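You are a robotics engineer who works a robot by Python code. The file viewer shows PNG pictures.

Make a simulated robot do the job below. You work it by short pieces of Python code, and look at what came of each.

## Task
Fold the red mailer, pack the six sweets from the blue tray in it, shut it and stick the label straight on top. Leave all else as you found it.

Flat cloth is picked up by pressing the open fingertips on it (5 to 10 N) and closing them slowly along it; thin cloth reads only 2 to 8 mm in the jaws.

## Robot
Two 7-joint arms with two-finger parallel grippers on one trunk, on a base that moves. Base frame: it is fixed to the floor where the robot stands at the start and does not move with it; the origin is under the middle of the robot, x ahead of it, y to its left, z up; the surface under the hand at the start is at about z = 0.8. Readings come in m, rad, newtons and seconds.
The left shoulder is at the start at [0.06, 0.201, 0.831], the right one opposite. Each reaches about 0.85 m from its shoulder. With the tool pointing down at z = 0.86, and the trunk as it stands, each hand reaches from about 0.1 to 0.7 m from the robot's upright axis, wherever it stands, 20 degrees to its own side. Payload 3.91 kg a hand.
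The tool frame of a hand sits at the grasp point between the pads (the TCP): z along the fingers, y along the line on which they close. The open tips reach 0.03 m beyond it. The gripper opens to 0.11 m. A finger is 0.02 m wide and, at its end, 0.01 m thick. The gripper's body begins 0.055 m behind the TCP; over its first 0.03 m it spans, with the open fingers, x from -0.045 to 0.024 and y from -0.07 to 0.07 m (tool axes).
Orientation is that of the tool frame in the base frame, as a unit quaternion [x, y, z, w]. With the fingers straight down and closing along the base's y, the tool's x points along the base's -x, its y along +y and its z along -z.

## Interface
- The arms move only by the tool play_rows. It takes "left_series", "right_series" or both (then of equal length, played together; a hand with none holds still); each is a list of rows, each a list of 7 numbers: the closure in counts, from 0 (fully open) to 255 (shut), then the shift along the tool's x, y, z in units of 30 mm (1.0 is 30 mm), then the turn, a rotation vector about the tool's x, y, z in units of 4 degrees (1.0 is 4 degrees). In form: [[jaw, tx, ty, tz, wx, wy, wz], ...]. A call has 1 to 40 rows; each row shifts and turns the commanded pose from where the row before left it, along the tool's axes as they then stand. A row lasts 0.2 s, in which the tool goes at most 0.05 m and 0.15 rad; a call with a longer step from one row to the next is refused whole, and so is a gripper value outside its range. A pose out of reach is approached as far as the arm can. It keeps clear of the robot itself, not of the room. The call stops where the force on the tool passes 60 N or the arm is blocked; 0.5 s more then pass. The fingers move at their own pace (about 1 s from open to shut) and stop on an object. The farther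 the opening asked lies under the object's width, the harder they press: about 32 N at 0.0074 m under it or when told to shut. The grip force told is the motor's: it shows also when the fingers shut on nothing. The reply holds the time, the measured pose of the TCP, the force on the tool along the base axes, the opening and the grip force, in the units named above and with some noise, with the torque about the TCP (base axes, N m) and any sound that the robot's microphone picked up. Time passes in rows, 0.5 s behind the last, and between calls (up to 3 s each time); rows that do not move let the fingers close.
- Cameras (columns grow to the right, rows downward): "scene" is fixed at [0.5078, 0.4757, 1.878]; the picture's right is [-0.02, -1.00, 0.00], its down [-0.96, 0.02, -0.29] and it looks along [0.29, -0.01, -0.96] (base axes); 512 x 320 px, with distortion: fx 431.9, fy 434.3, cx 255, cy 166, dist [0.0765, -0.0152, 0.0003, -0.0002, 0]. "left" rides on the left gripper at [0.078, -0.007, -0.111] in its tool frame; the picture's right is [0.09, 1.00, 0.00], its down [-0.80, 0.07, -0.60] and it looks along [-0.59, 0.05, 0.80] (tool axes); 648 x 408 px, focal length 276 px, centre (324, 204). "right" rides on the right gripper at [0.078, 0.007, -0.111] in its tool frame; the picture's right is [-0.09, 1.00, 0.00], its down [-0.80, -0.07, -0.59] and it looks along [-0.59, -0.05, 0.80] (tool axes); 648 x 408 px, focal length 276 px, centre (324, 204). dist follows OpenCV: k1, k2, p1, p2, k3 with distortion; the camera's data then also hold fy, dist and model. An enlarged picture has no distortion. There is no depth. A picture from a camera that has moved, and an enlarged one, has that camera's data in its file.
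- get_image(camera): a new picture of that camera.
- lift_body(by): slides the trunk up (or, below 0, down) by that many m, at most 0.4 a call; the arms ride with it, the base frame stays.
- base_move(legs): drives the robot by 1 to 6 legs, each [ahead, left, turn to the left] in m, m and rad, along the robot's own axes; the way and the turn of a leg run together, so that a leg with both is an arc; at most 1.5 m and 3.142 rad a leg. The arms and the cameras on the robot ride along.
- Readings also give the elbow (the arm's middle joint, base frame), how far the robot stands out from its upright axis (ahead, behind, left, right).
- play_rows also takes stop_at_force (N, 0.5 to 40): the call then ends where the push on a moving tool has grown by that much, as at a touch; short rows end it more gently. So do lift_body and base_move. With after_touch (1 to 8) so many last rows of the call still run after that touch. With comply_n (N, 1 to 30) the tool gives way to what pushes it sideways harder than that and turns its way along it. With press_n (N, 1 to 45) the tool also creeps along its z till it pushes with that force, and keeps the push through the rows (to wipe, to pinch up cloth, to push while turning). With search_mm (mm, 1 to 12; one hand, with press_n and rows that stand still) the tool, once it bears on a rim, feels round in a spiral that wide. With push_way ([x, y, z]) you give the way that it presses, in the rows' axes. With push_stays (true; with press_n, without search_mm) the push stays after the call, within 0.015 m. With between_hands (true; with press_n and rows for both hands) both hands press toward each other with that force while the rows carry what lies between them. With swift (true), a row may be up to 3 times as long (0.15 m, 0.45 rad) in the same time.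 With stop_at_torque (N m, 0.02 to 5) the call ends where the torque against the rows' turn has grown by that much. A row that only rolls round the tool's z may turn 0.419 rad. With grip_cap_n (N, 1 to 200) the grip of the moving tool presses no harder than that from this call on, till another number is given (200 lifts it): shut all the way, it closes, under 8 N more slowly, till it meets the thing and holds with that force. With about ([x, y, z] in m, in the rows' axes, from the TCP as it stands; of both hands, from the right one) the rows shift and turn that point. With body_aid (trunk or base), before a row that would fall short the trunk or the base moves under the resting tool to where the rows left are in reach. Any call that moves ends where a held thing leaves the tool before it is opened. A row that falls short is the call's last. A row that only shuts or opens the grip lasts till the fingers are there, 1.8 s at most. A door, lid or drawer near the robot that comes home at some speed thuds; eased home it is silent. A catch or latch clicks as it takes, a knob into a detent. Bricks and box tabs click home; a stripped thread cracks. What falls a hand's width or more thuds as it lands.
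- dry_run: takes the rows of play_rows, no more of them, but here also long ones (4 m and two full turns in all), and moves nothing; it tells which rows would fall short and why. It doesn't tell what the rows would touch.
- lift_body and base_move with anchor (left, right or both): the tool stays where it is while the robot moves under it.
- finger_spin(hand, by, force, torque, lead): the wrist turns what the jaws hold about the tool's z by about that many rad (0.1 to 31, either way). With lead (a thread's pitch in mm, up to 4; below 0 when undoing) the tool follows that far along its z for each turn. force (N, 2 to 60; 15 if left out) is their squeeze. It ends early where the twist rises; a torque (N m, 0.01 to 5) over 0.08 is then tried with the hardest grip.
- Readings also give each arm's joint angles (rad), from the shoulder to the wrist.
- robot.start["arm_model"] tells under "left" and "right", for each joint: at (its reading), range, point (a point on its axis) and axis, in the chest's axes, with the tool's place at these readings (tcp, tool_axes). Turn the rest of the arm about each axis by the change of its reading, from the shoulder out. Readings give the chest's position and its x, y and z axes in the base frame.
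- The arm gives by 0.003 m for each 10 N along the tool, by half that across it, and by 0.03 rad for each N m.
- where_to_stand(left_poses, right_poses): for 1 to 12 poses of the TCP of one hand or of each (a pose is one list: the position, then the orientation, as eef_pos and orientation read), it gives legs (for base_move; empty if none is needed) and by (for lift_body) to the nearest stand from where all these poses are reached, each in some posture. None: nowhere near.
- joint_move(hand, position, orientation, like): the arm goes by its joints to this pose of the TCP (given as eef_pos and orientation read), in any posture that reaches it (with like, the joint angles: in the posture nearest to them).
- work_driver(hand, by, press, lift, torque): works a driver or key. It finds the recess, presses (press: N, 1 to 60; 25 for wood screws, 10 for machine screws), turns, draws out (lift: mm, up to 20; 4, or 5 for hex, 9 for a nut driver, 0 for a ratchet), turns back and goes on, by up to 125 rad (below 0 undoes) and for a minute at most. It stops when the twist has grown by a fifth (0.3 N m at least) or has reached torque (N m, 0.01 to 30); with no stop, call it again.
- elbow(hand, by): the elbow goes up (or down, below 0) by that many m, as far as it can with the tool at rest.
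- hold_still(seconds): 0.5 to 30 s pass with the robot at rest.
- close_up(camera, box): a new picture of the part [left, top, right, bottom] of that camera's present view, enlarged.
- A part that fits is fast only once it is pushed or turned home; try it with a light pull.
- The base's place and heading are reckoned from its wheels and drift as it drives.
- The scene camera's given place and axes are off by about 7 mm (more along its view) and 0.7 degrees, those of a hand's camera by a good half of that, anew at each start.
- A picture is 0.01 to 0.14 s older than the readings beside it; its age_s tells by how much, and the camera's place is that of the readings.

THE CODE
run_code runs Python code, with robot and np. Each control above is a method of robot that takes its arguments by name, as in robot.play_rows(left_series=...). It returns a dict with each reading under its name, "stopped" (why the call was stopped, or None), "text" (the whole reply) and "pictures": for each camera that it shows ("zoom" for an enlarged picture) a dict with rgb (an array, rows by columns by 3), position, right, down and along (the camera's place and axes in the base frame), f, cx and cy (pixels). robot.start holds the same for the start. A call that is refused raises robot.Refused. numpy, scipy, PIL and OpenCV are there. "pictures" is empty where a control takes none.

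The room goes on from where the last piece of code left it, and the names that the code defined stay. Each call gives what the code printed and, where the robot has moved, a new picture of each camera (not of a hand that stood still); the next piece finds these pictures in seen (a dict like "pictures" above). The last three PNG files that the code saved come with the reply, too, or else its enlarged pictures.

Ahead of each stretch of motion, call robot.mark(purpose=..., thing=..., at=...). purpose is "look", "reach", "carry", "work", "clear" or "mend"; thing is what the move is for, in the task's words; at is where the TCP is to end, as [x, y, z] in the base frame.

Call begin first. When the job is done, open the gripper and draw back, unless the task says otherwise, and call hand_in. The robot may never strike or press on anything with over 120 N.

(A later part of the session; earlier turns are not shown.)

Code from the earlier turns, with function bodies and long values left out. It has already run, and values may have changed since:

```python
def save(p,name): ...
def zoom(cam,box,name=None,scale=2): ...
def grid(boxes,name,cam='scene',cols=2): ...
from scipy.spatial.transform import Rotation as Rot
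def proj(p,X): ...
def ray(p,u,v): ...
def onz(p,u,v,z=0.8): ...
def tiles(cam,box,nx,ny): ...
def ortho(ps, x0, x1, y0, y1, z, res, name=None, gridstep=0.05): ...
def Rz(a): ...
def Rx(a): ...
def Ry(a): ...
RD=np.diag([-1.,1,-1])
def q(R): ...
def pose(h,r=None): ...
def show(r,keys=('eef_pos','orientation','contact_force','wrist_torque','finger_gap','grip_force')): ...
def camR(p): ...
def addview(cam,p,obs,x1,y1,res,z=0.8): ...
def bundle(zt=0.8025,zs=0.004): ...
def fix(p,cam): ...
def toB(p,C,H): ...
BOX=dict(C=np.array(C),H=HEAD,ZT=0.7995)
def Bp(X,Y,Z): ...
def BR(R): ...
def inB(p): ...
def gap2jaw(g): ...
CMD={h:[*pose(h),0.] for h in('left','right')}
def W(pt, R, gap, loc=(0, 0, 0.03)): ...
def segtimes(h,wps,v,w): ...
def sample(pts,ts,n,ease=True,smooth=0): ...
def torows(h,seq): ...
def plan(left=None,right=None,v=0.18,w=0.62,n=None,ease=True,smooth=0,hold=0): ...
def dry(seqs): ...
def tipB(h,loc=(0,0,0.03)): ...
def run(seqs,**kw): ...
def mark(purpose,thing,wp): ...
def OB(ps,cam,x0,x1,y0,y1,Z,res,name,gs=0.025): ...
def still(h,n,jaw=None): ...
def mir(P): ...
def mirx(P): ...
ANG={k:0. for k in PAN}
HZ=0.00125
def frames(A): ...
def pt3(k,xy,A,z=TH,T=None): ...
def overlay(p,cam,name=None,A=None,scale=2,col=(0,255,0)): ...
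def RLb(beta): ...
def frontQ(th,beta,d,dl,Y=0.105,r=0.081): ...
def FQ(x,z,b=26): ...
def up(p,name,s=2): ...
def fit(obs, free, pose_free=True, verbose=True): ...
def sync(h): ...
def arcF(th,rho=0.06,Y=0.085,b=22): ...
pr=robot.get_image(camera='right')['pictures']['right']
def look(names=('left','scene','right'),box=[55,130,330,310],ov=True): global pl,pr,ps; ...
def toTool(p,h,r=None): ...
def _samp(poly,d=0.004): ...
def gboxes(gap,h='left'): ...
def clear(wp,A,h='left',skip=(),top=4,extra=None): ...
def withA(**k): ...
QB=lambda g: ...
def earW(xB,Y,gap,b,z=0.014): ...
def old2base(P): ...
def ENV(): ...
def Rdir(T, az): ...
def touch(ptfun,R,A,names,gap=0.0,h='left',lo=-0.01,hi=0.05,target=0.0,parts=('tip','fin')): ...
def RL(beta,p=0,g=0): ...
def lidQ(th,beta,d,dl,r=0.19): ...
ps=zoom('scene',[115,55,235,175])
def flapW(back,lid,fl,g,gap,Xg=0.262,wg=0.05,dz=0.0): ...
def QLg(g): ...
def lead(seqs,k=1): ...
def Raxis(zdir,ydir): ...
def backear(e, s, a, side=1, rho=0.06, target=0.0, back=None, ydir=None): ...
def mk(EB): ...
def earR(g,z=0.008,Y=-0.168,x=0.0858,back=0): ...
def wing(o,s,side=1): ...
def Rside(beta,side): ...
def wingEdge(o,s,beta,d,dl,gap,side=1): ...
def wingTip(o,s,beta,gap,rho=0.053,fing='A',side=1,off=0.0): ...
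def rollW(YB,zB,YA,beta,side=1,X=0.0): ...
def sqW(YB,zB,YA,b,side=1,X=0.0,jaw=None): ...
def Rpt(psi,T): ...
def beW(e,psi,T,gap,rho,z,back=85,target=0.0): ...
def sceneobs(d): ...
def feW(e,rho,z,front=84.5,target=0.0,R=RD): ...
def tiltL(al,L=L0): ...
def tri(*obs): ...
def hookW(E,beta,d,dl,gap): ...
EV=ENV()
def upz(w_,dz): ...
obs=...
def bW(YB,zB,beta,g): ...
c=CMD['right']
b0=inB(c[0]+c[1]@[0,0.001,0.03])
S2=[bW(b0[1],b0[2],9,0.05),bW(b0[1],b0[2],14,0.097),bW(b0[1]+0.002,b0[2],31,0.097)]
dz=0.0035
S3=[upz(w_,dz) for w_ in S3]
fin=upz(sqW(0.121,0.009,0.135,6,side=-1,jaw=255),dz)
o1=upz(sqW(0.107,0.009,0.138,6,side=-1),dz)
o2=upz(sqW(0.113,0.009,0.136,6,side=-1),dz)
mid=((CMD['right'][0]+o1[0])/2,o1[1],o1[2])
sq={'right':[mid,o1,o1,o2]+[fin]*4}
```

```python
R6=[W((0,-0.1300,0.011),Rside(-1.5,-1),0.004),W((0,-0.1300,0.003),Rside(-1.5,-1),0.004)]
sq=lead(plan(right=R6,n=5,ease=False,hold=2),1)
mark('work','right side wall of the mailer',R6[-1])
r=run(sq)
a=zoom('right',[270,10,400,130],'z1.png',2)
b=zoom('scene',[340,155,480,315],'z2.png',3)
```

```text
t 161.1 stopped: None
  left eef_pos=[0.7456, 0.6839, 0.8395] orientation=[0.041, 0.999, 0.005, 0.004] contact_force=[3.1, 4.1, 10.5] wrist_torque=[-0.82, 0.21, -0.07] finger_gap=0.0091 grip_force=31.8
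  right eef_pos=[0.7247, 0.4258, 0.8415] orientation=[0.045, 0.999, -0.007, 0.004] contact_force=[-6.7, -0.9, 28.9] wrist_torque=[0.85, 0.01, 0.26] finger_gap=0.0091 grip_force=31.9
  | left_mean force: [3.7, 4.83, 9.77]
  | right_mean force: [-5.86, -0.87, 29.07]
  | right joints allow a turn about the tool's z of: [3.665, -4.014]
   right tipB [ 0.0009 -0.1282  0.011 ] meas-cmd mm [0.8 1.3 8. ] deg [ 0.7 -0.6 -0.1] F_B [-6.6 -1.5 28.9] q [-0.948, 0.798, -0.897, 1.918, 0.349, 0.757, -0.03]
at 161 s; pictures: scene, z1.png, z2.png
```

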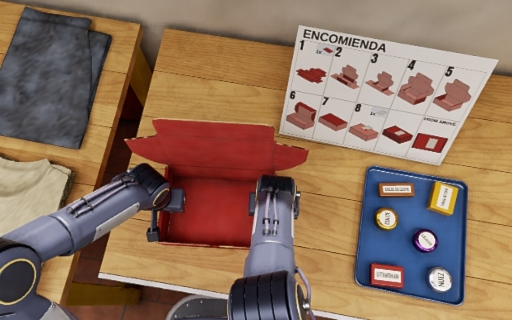

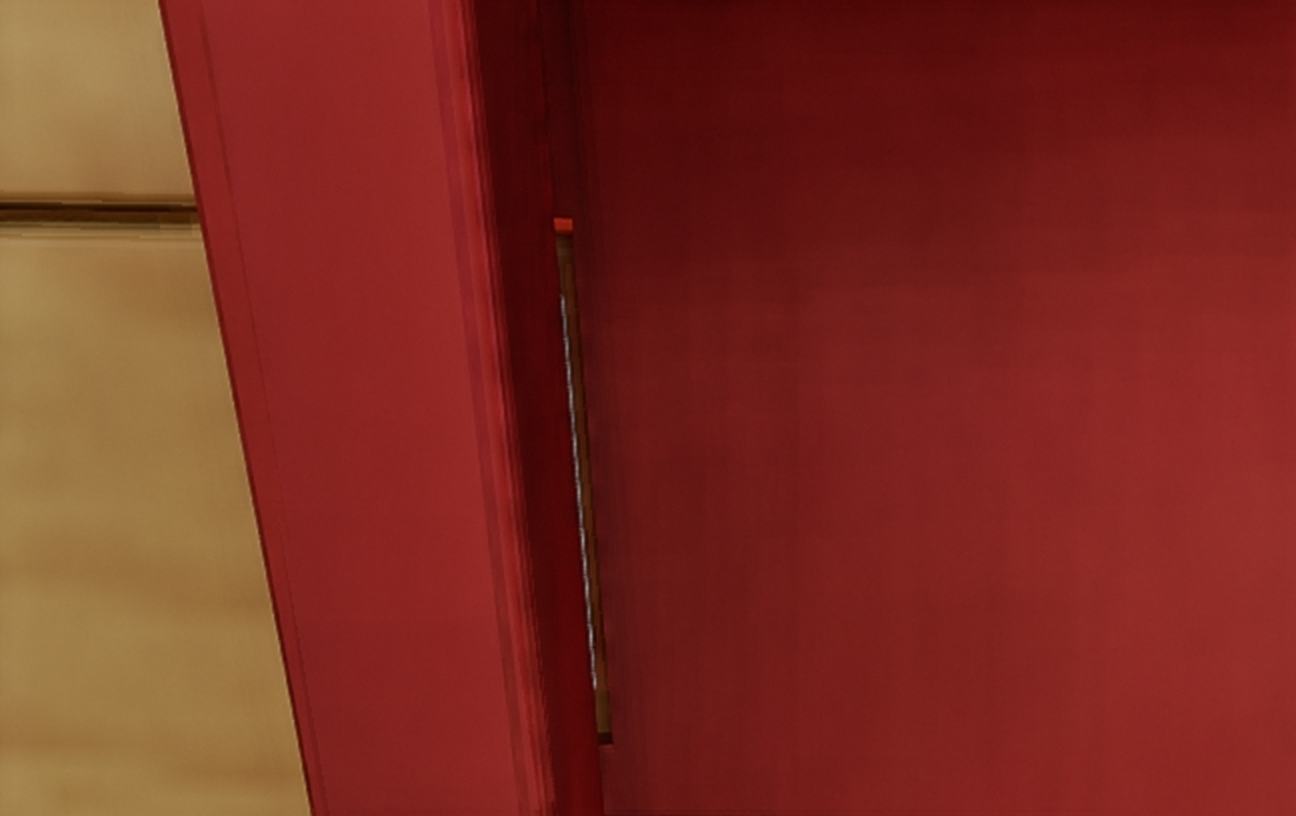

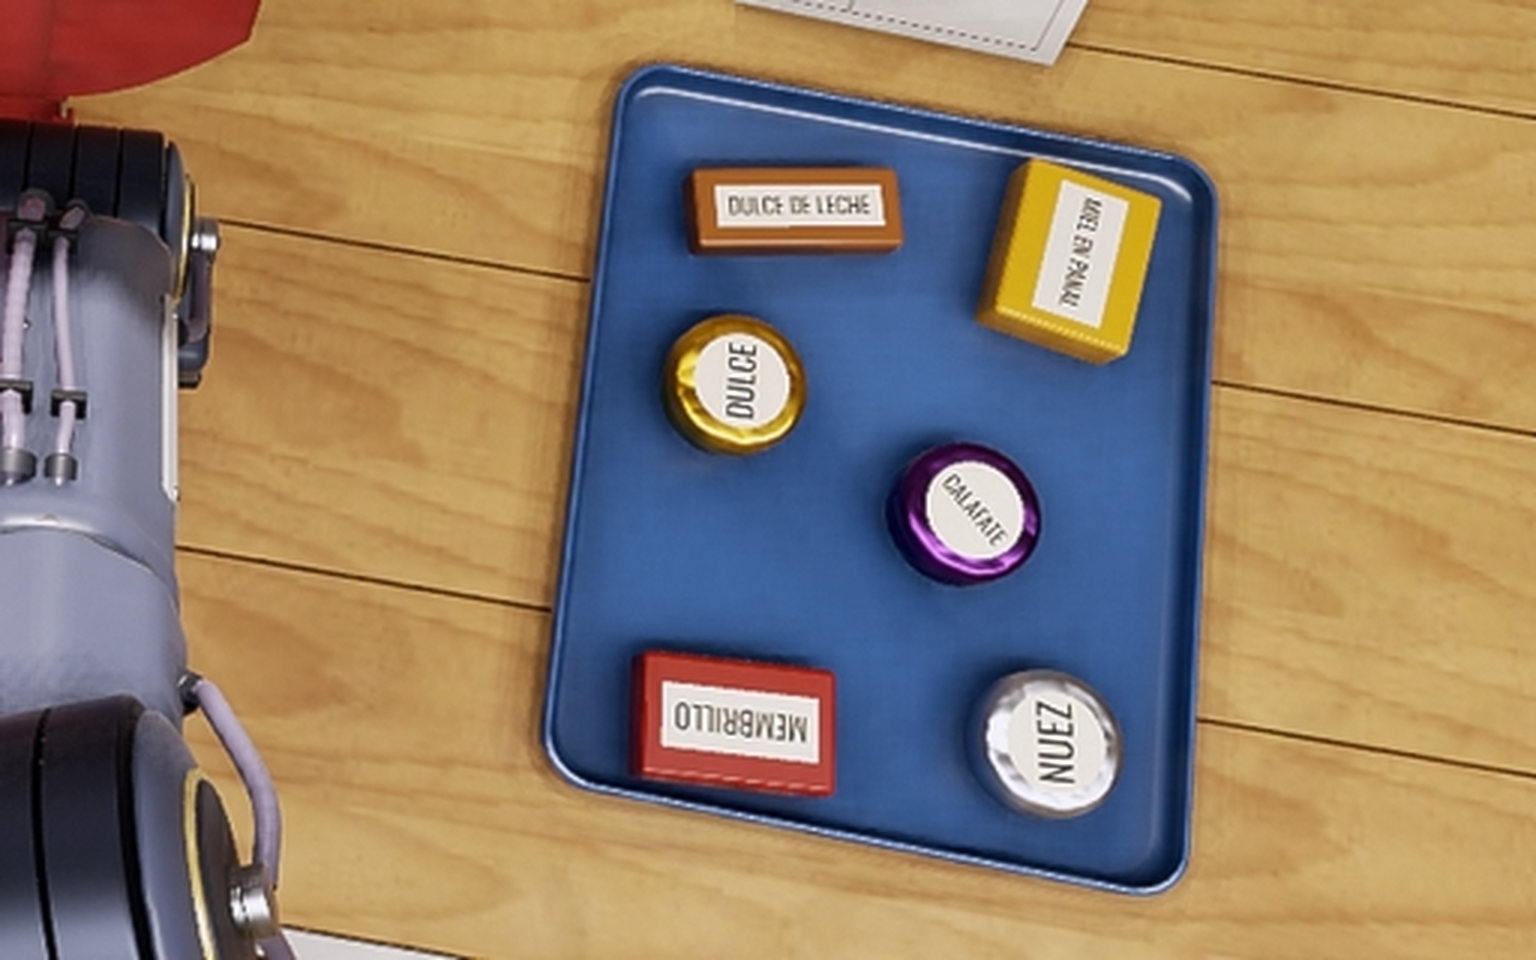

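```python
R7=[W((0,-0.1300,0.000),Rside(-1.5,-1),0.0)]
sq=plan(right=R7,n=3,ease=False,hold=2)
sq['right']=[(a_[0],a_[1],255) for a_ in sq['right']]
mark('work','right side wall of the mailer',R7[-1])
r=run(sq,grip_cap_n=18)
a=zoom('right',[270,10,400,130],'z1.png',2)
```

```text
t 162.3 stopped: None
  left eef_pos=[0.7456, 0.6839, 0.8395] orientation=[0.041, 0.999, 0.005, 0.004] contact_force=[2.5, 4.4, 8.9] wrist_torque=[-0.78, 0.07, -0.06] finger_gap=0.0091 grip_force=32.0
  right eef_pos=[0.7253, 0.4257, 0.8366] orientation=[0.044, 0.999, -0.005, 0.008] contact_force=[-3.8, -0.7, 27.1] wrist_torque=[0.57, -0.12, 0.17] finger_gap=0.0096 grip_force=19.2
  | left_mean force: [2.31, 4.58, 9.64]
  | right_mean force: [-4.61, -1.25, 26.27]
  | right joints allow a turn about the tool's z of: [3.665, -4.014]
  | heard: click, click
   right tipB [ 0.0018 -0.1281  0.0061] meas-cmd mm [1.4 1.2 6.1] deg [ 0.9 -1.   0.1] F_B [-3.7 -1.  27.1] q [-0.937, 0.805, -0.887, 1.923, 0.356, 0.737, -0.037]
at 162 s; pictures: scene, right, z1.png
```

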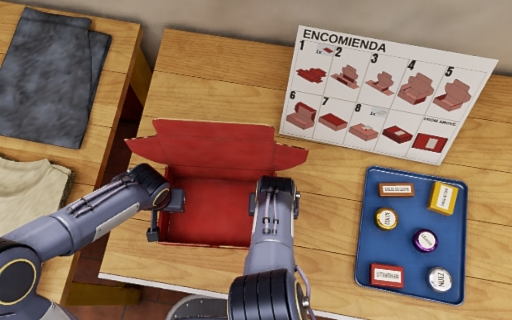

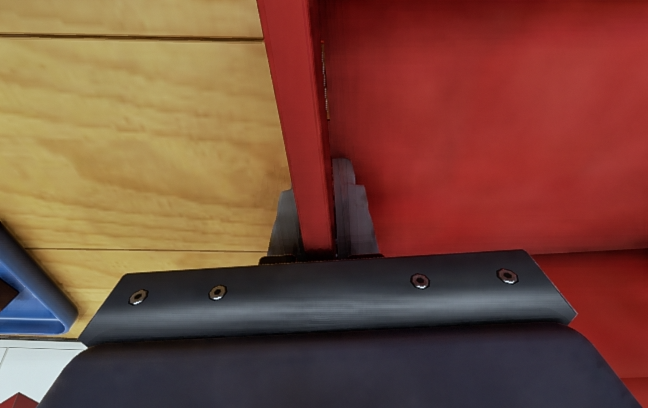

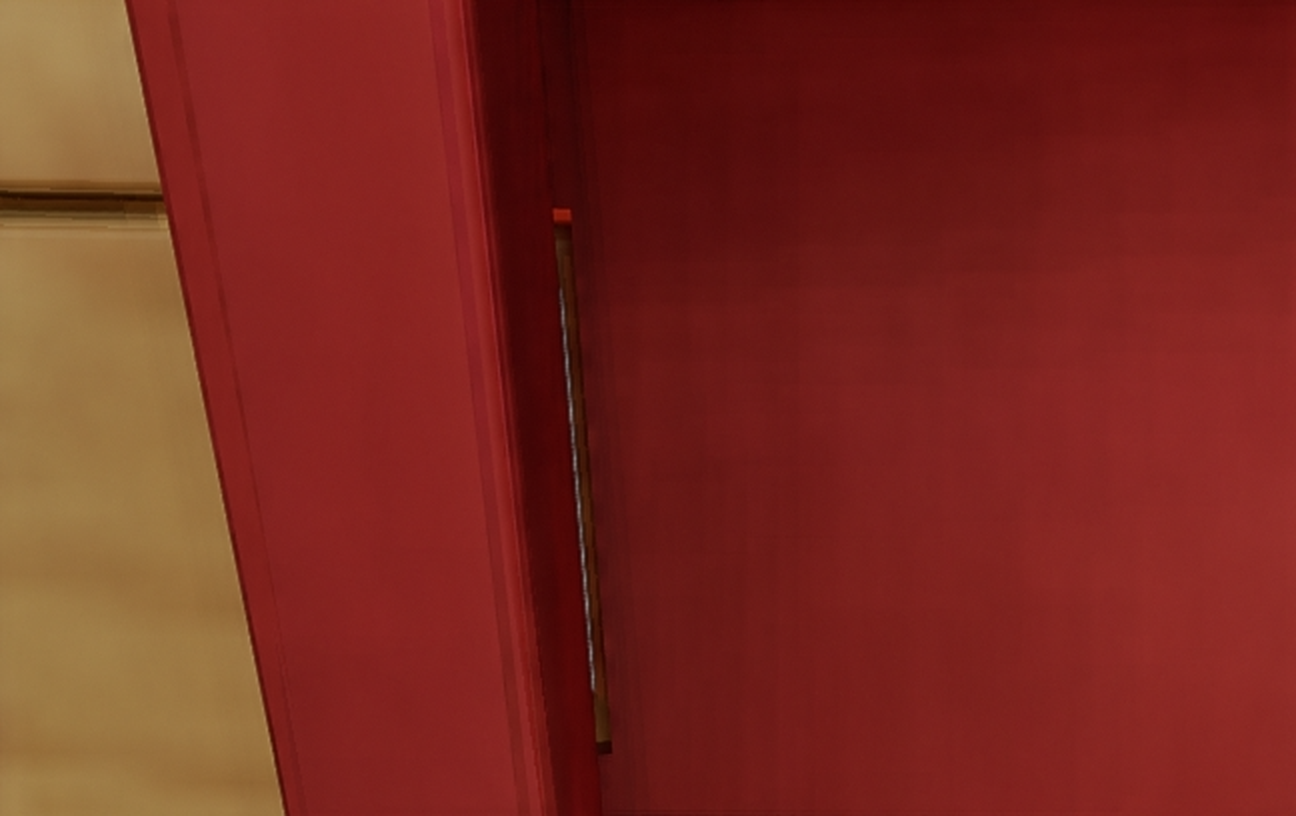

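```python
ANG.update(oR=90,sR=90,iR=90,eFR=90,eBR=90)
za=zoom('scene',[368,172,464,232],'z1.png',3)
zb=zoom('scene',[360,240,456,300],'z2.png',3)
zc=zoom('scene',[368,200,464,260],'z3.png',3)
print(za['f'],za['position'])
```

```text
2328.9 [0.5078 0.4757 1.878 ]
at 162 s; pictures: z1.png, z2.png, z3.png
```

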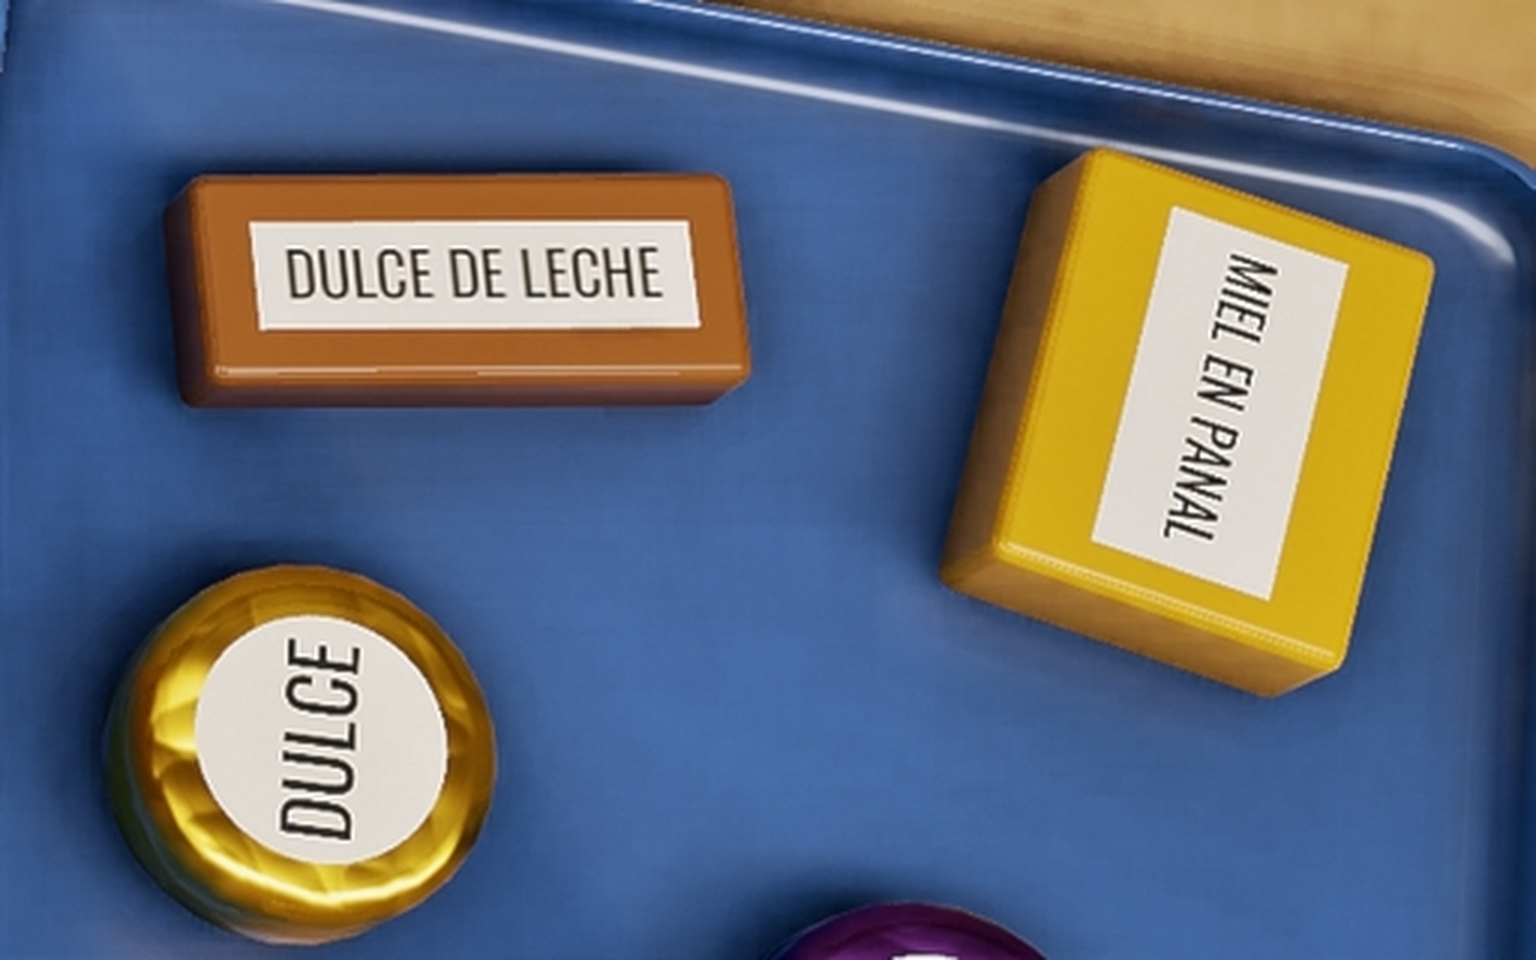

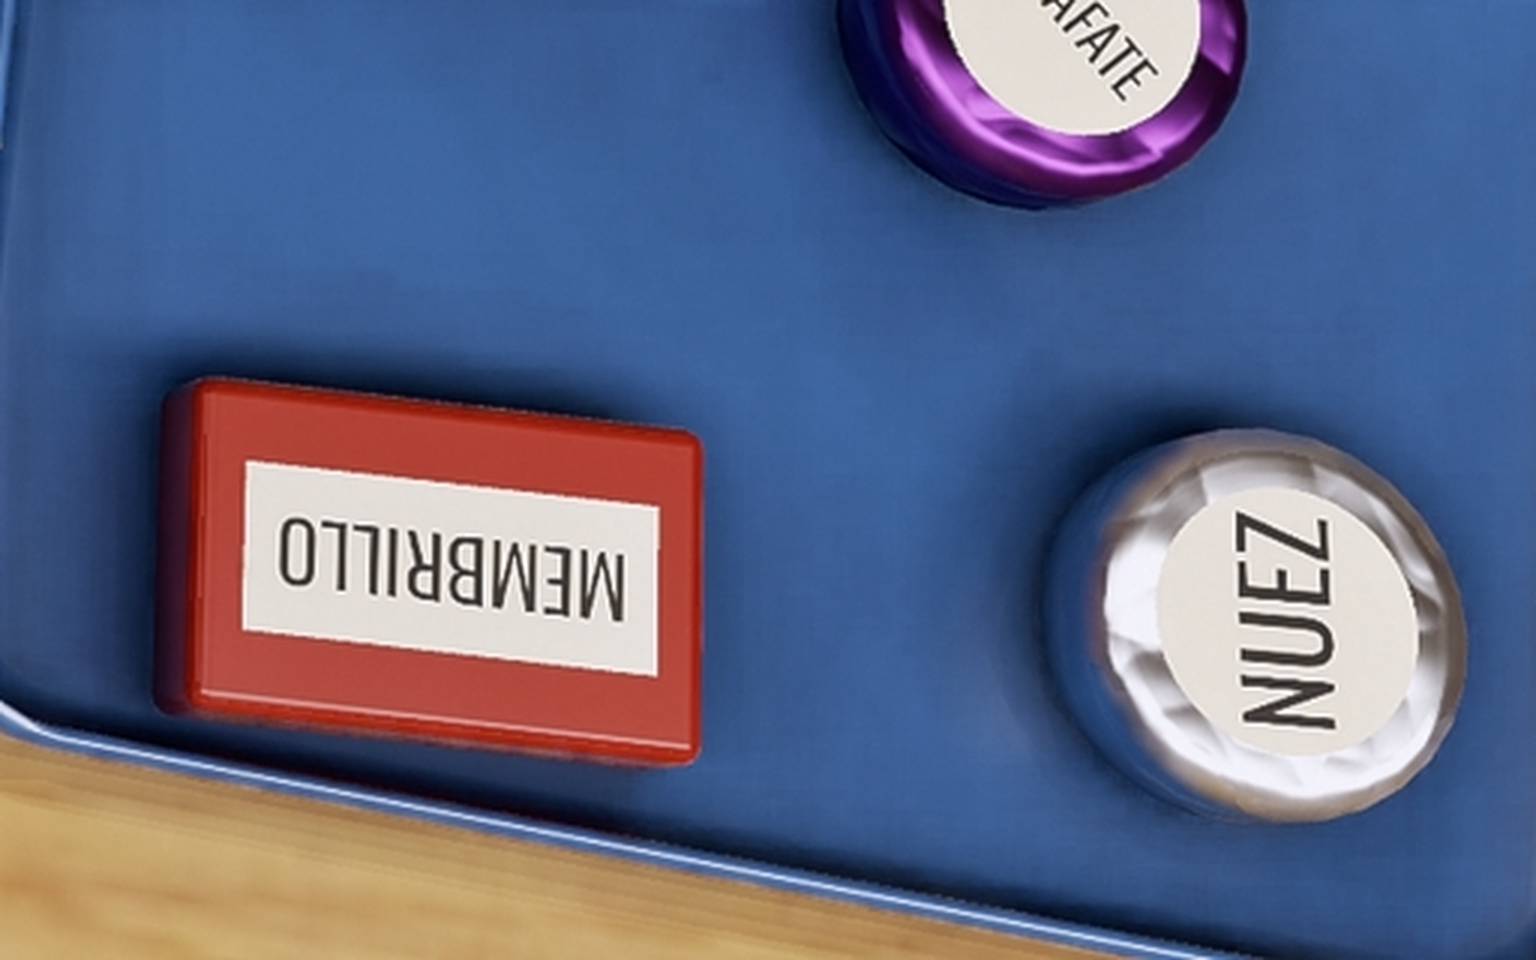

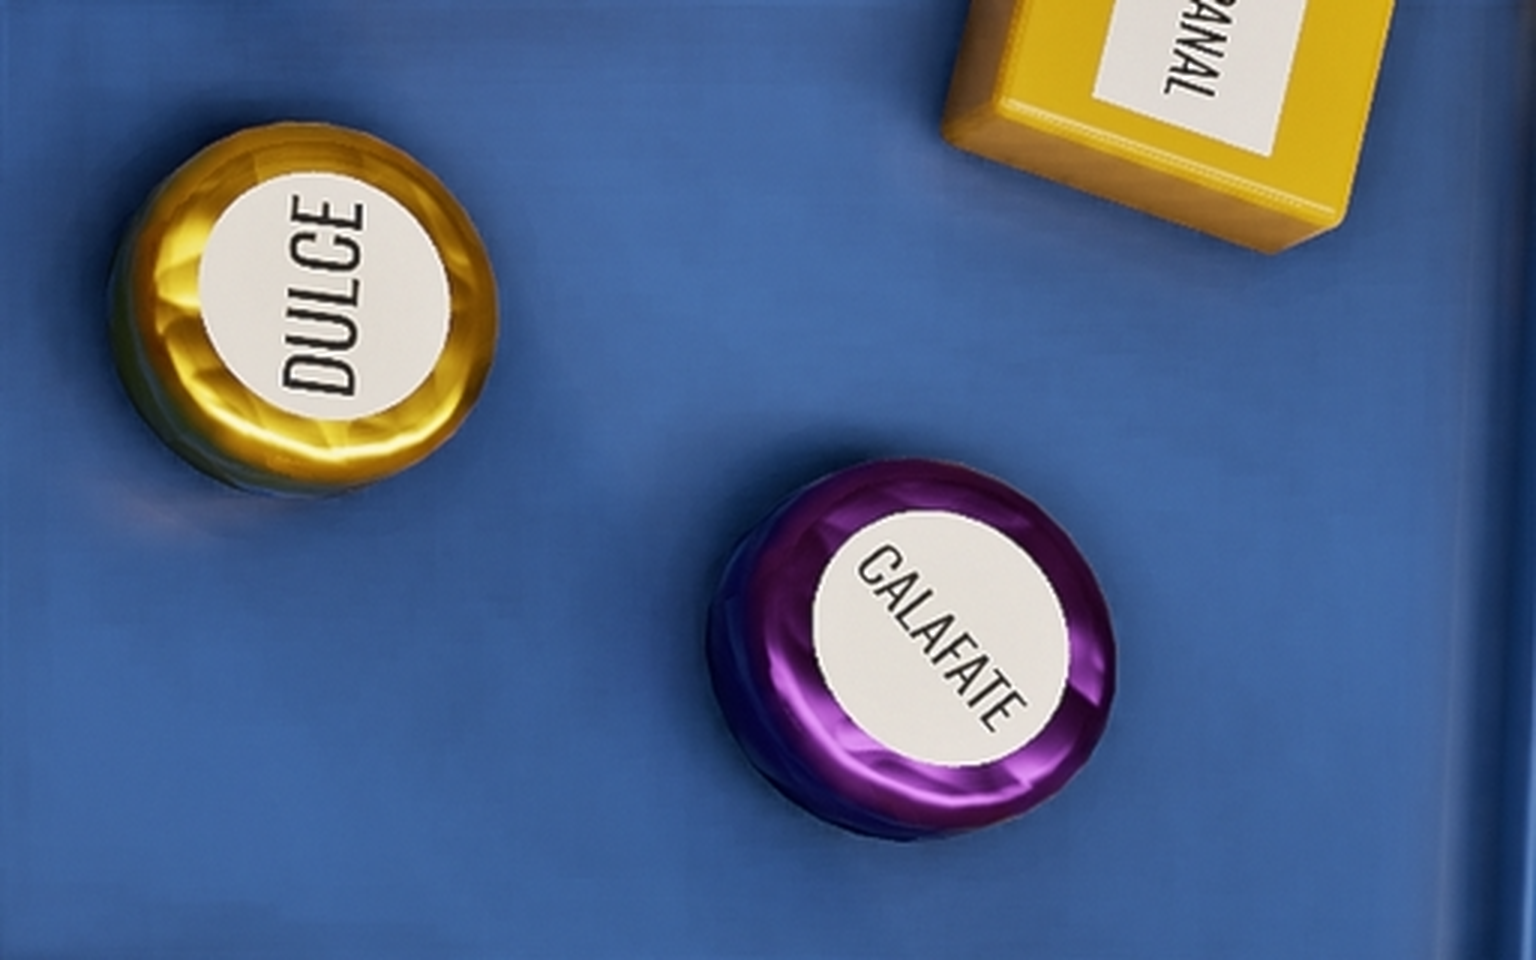

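```python
def wz(p,cam,uv,z,s=3):
    uv=(np.array(uv,float)+.5)/s-.5; return onz(fix(p,cam),uv[0],uv[1],z)
def height(p,top,bot,z0=0.8035):
    B_=wz(p,'scene',bot,z0); hs=np.linspace(0,0.06,121); e=[np.linalg.norm(wz(p,'scene',top,z0+h)[:2]-B_[:2]) for h in hs]; return hs[np.argmin(e)],round(min(e)*1000,1)
print('bar h',height(za,(212,378),(182,408)),height(za,(752,376),(710,406)),height(za,(197,175),(163,208)))
print('miel h',height(za,(997,548),(939,584)),height(za,(1340,670),(1272,700)),height(za,(1094,146),(1034,188)))
print('red h',height(zb,(200,375),(162,395)),height(zb,(195,706),(154,714)))
SW={}
def rect(p,cs,z,name):
    P=np.array([wz(p,'scene',c_,z) for c_ in cs]); c=P.mean(0); e1=(P[1]-P[0]+P[2]-P[3])/2; e2=(P[3]-P[0]+P[2]-P[1])/2
    print(name,np.round(c,4),'len',round(np.linalg.norm(e1),4),round(np.linalg.norm(e2),4),'az',round(np.degrees(np.arctan2(e1[1],e1[0])),1),round(np.degrees(np.arctan2(e2[1],e2[0])),1)); return c
rect(za,[(249,222),(689,221),(700,327),(259,329)],0.8035+0.021,'bar label'); rect(za,[(195,175),(728,172),(753,380),(212,382)],0.8035+0.021,'bar')
rect(za,[(1172,206),(1091,541),(1270,601),(1349,266)],0.8035+0.027,'miel label'); rect(za,[(1094,145),(995,552),(1340,674),(1438,259)],0.8035+0.027,'miel')
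rect(zb,[(246,461),(659,507),(657,677),(243,629)],0.8035+0.023,'red label'); rect(zb,[(199,374),(704,431),(701,769),(193,710)],0.8035+0.023,'red')
for nm,p,c_,l,r_,t,b_ in [('gold',zc,(325,296),108,499,121,499),('purple',zc,(941,638),705,1117,457,841),('nuez',zb,(1288,621),1039,1467,428,824)]:
    for h in(0.02,0.025,0.03):
        c=wz(p,'scene',c_,0.8035+h); mid=wz(p,'scene',((l+r_)/2,(t+b_)/2),0.8035+h/2)
        print(nm,h,np.round(c,4),np.round(mid,4),'dia',round(np.linalg.norm(wz(p,'scene',((l+r_)/2,t),0.8035+h/2)-wz(p,'scene',((l+r_)/2,b_),0.8035+h/2)),4))
for uv in [(200,762),(600,843),(1100,945)]: print('rim',np.round(wz(zb,'scene',uv,0.818),4))
for uv in [(700,12),(1400,138)]: print('rim back',np.round(wz(za,'scene',uv,0.818),4))
```

```text
bar h (np.float64(0.0185), np.float64(0.6)) (np.float64(0.019), np.float64(0.3)) (np.float64(0.0195), np.float64(0.1))
miel h (np.float64(0.0245), np.float64(0.6)) (np.float64(0.0245), np.float64(0.1)) (np.float64(0.0245), np.float64(0.3))
red h (np.float64(0.0235), np.float64(1.0)) (np.float64(0.0235), np.float64(0.2))
bar label [0.7815 0.1102 0.8245] len 0.069 0.0172 az -90.9 178.6
bar [0.7812 0.1106 0.8245] len 0.0841 0.0334 az -90.9 178.8
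miel label [ 0.7574 -0.0009  0.8305] len 0.0565 0.028 az 158.8 -111.0
miel [ 7.569e-01 -2.000e-04  8.305e-01] len 0.0693 0.0543 az 158.7 -111.3
red label [0.5742 0.1587 0.8265] len 0.0607 0.0243 az -97.6 172.7
red [0.574  0.1591 0.8265] len 0.0744 0.0485 az -97.6 172.8
gold 0.02 [0.7089 0.142  0.8235] [0.7086 0.1424 0.8135] dia 0.0594
gold 0.025 [0.708  0.1436 0.8285] [0.7082 0.1432 0.816 ] dia 0.0593
gold 0.03 [0.7071 0.1452 0.8335] [0.7077 0.1439 0.8185] dia 0.0591
purple 0.02 [0.6548 0.0544 0.8235] [0.6545 0.0552 0.8135] dia 0.0588
purple 0.025 [0.6541 0.0564 0.8285] [0.6542 0.0562 0.816 ] dia 0.0587
purple 0.03 [0.6535 0.0584 0.8335] [0.6539 0.0572 0.8185] dia 0.0585
nuez 0.02 [0.5642 0.0351 0.8235] [0.564  0.0362 0.8135] dia 0.0576
nuez 0.025 [0.564  0.0372 0.8285] [0.5639 0.0373 0.816 ] dia 0.0574
nuez 0.03 [0.5638 0.0393 0.8335] [0.5638 0.0383 0.8185] dia 0.0573
rim [0.5478 0.1963 0.818 ]
rim [0.5351 0.1387 0.818 ]
rim [0.5192 0.0672 0.818 ]
rim back [0.8254 0.0668 0.818 ]
rim back [ 0.8025 -0.0416  0.818 ]
at 162 s; pictures: none, as the robot has not moved
```

```python
def tuckW(th,t,gap,Yt=0.090,rho=0.047,side=1,back=86,tilt=0):
    A=withA(back=back,lid=th,tuck=t); R,tt=frames(A)['tuck']
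    P=R@np.array([0.339+rho,side*Yt,HZ])+tt
    z=R@np.array([-np.sin(np.radians(tilt)),-side*np.cos(np.radians(tilt)),0]); x=R@np.array([np.cos(np.radians(tilt)),-side*np.sin(np.radians(tilt)),0])
    return W(P,np.stack([x,np.cross(z,x),z],1),gap),A
def flW(th,f,gap,side,u=0.118,rho=0.05,dip=30,back=86,t=48):
    k='fL' if side>0 else 'fR'; A=withA(back=back,lid=th,fL=f,fR=f,tuck=t); R,tt=frames(A)[k]
    P=R@np.array([0.1695+u,side*(0.123+rho),HZ])+tt; s_,c_=np.sin(np.radians(dip)),np.cos(np.radians(dip))
    z=R@np.array([-s_,-side*c_,0]); x=R@np.array([c_,-side*s_,0])
    return W(P,np.stack([x,np.cross(z,x),z],1),gap),A
def dryW(h,wps):
    r=robot.dry_run(**{h+'_series':torows(h,[w_[:3] for w_ in wps])}); print(h,len(wps),r['text'])
upL=W((0,0.131,0.11),RD,0.03)
T0=[upL,W((0.04,0.2,0.22),Rot.from_matrix(tuckW(0,0,0.03)[0][1].T@BR(RD)).as_matrix().T@np.eye(3) if False else Rz(30)@Rx(-45)@RD,0.03),tuckW(0,0,0.03,Yt=0.2)[0],tuckW(0,0,0.03)[0]]
T1=[tuckW(a_,b_,0)[0] for a_,b_ in [(10,15),(20,35),(30,60),(38,85),(40,100)]]
dryW('left',T0+T1)
for w_,A in [tuckW(a_,b_,0.003) for a_,b_ in [(0,0),(10,15),(20,35),(30,60),(38,85),(40,100)]]: print(np.round(inB(w_[0]),3),clear(w_,A,'left',skip=('tuck',),extra=EV,top=3))
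F1=[flW(13,f_,0.003,1) for f_ in (0,30,60,85)]
dryW('left',T0+T1+[tuckW(20,60,0.03,Yt=0.24)[0]]+[x[0] for x in F1])
for w_,A in F1: print(np.round(inB(w_[0]),3),clear(w_,A,'left',skip=('fL',),extra=EV,top=3))
F2=[flW(13,f_,0.003,-1) for f_ in (0,30,60,85)]
dryW('right',[W((0,-0.131,0.11),RD,0.03),W((0.02,-0.22,0.2),Rz(-30)@Rx(35)@RD,0.03)]+[x[0] for x in F2])
for w_,A in F2: print(np.round(inB(w_[0]),3),clear(w_,A,'right',skip=('fR',),extra=EV,top=3))
print(np.round(Rz(-BOX['H'])@F1[0][0][1],2),np.round(Rz(-BOX['H'])@F1[-1][0][1],2))
```

```text
left 9 every row is in reach
[0.108 0.12  0.299] [(22.5, 'box', 'fL'), (34.3, 'finm', 'lid'), (34.3, 'finp', 'lid')]
[0.059 0.12  0.295] [(21.3, 'box', 'fL'), (34.3, 'finm', 'lid'), (34.3, 'finp', 'lid')]
[0.01  0.12  0.276] [(17.4, 'box', 'fL'), (34.3, 'finm', 'lid'), (34.3, 'finp', 'lid')]
[-0.028  0.12   0.239] [(9.8, 'box', 'fL'), (30.4, 'body', 'fL'), (34.3, 'finm', 'lid')]
[-0.043  0.12   0.201] [(5.5, 'box', 'fL'), (20.0, 'body', 'fL'), (27.0, 'sldp', 'fL')]
[-0.039  0.12   0.186] [(4.8, 'box', 'fL'), (6.2, 'body', 'fL'), (20.7, 'sldp', 'fL')]
left 14 every row is in reach
[0.072 0.199 0.214] [(44.3, 'tipm', 'lid'), (44.3, 'tipp', 'lid'), (62.1, 'finm', 'lid')]
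[0.035 0.189 0.208] [(44.3, 'tipm', 'lid'), (44.3, 'tipp', 'lid'), (62.1, 'finm', 'lid')]
[0.007 0.161 0.204] [(44.3, 'tipm', 'lid'), (44.3, 'tipp', 'lid'), (62.1, 'finm', 'lid')]
[-0.002  0.13   0.203] [(44.3, 'tipm', 'lid'), (44.3, 'tipp', 'lid'), (62.0, 'tipp', 'tuck')]
right 6 right hand would fall short: row 6 (row 6: the arm would meet the robot's body; short by 0.007 m and 0.105 rad; another posture of the arm reaches the last pose; with body_aid the robot looks for a place from which the rows are in reach)
[ 0.072 -0.199  0.214] [(44.3, 'tipm', 'lid'), (44.3, 'tipp', 'lid'), (62.1, 'finm', 'lid')]
[ 0.035 -0.189  0.208] [(44.3, 'tipm', 'lid'), (44.3, 'tipp', 'lid'), (62.1, 'finm', 'lid')]
[ 0.007 -0.161  0.204] [(44.3, 'tipm', 'lid'), (44.3, 'tipp', 'lid'), (62.1, 'finm', 'lid')]
[-0.002 -0.13   0.203] [(44.3, 'tipm', 'lid'), (44.3, 'tipp', 'lid'), (62.0, 'tipm', 'tuck')]
[[-0.14 -0.99  0.08]
 [-0.5  -0.   -0.87]
 [ 0.86 -0.16 -0.49]] [[ 0.36 -0.09  0.93]
 [-0.04 -1.   -0.08]
 [ 0.93 -0.01 -0.36]]
at 162 s; pictures: scene
```

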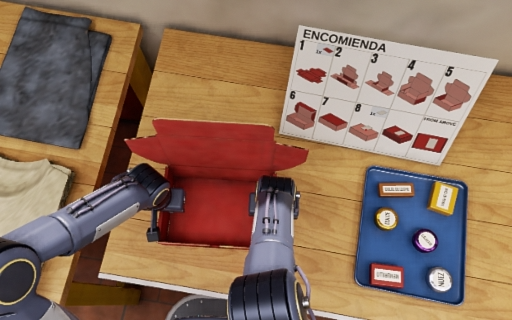

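```python
PITCH=9
def Rpick(phi): return Rz(phi)@Ry(-PITCH)@RD
def WW(P,R,gap,loc=(0,0,0.03)): return (np.array(P,float)-R@np.array(loc,float),R,gap2jaw(gap))
SW={'MEMBRILLO':dict(p=[0.5742,0.1587],phi=-7.6,w=0.0744,to=(0.046,0.008)),
    'DULCE DE LECHE':dict(p=[0.7815,0.1102],phi=-91.0,w=0.0334,to=(0.037,0.085)),
    'MIEL':dict(p=[0.7572,-0.0007],phi=-21.3,w=0.0543,to=(0.042,-0.076)),
    'DULCE':dict(p=[0.708,0.1433],phi=-15,w=0.058,to=(-0.040,0.075)),
    'CALAFATE':dict(p=[0.654,0.0563],phi=-15,w=0.058,to=(-0.040,-0.075)),
    'NUEZ':dict(p=[0.564,0.0373],phi=-10,w=0.058,to=(-0.036,0.0))}
print(np.round(Rpick(0),2))
def here(h,dz,gap): 
    p,R=pose(h); return (np.r_[p[:2],p[2]+dz],CMD[h][1],gap2jaw(gap))
l1=here('left',0.0,0.028); r1=here('right',0.0035,0.028)
sq={'left':[l1]*2,'right':[r1]*2}
keep={h:list(CMD[h]) for h in CMD}; CMD['left']=list(l1); CMD['right']=list(r1)
s=SW['MEMBRILLO']; pre=WW(s['p']+[0.803+0.05],Rpick(s['phi']),s['w']+0.02)
Lw=[W((0,0.131,0.085),RD,0.028),W((0.005,0.145,0.125),Rx(-8)@RD,0.028),W((0.05,0.21,0.22),Rz(35)@Rx(-45)@RD,0.03),tuckW(0,0,0.03,Yt=0.22)[0]]
Rw=[W((0,-0.130,0.088),RD,0.028),W((-0.008,-0.15,0.122),RD,0.035),WW([0.60,0.21,0.90],Rpick(-7),0.09),pre]
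s2=plan(left=Lw,right=Rw,v=0.22,w=0.68,smooth=1)
for h in CMD: CMD[h]=keep[h]
for h in sq: sq[h]+=s2[h]
for h in sq: print(h,[min(clear(s_,ANG,h,extra=EV,top=1))[0] for s_ in sq[h]])
dry(sq)
mark('reach','sweet MEMBRILLO',pre)
r=run(sq)
look(box=[75,110,350,280],ov=True)
```

```text
[[-0.99  0.    0.16]
 [ 0.    1.    0.  ]
 [-0.16  0.   -0.99]]
left [5.9, 5.9, 8.7, 6.2, 23.4, 43.9, 42.0, 47.8, 53.0, 45.7, 38.6, 33.8, 33.0, 32.2, 32.5, 33.7, 35.7, 38.8, 42.9, 47.5, 51.4, 56.5, 62.8, 69.5, 74.0]
right [6.0, 6.0, 6.7, 7.6, 8.5, 9.7, 11.2, 24.2, 33.0, 35.1, 39.3, 47.8, 58.9, 71.3, 84.6, 74.6, 63.1, 56.7, 54.6, 51.7, 45.2, 34.7, 22.6, 12.0, 4.6]
dry(25 rows): every row is in reach
t 167.8 stopped: None
  left eef_pos=[0.8648, 0.7926, 1.0988] orientation=[0.494, -0.51, 0.455, 0.537] contact_force=[0.2, -0.3, -0.2] wrist_torque=[0.04, -0.02, 0.01] finger_gap=0.0292 grip_force=0.0
  right eef_pos=[0.5669, 0.1605, 0.879] orientation=[0.068, 0.994, -0.008, 0.085] contact_force=[0.5, 0.5, 0.1] wrist_torque=[0.01, -0.04, -0.01] finger_gap=0.0943 grip_force=0.1
  | left joints allow a turn about the tool's z of: [4.538, -1.745]
  | right joints allow a turn about the tool's z of: [4.712, -2.443]
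   left tipB [0.1073 0.22   0.298 ] meas-cmd mm [-0.7  0.  -0.7] deg [ 0.5 -0.2 -0.5] F_B [ 0.2 -0.3 -0.2] q [0.463, 0.705, 0.124, 1.042, 1.049, 1.871, 1.335]
   right tipB [-0.1278 -0.4065  0.0489] meas-cmd mm [-2.6  1.2 -3.6] deg [-0.4 -0.8 -0.2] F_B [0.5 0.5 0.1] q [-1.503, 0.141, -2.225, 2.26, -0.087, 0.597, -0.597]
at 168 s; pictures: scene, right, left, z1.png, z2.png, z3.png
```

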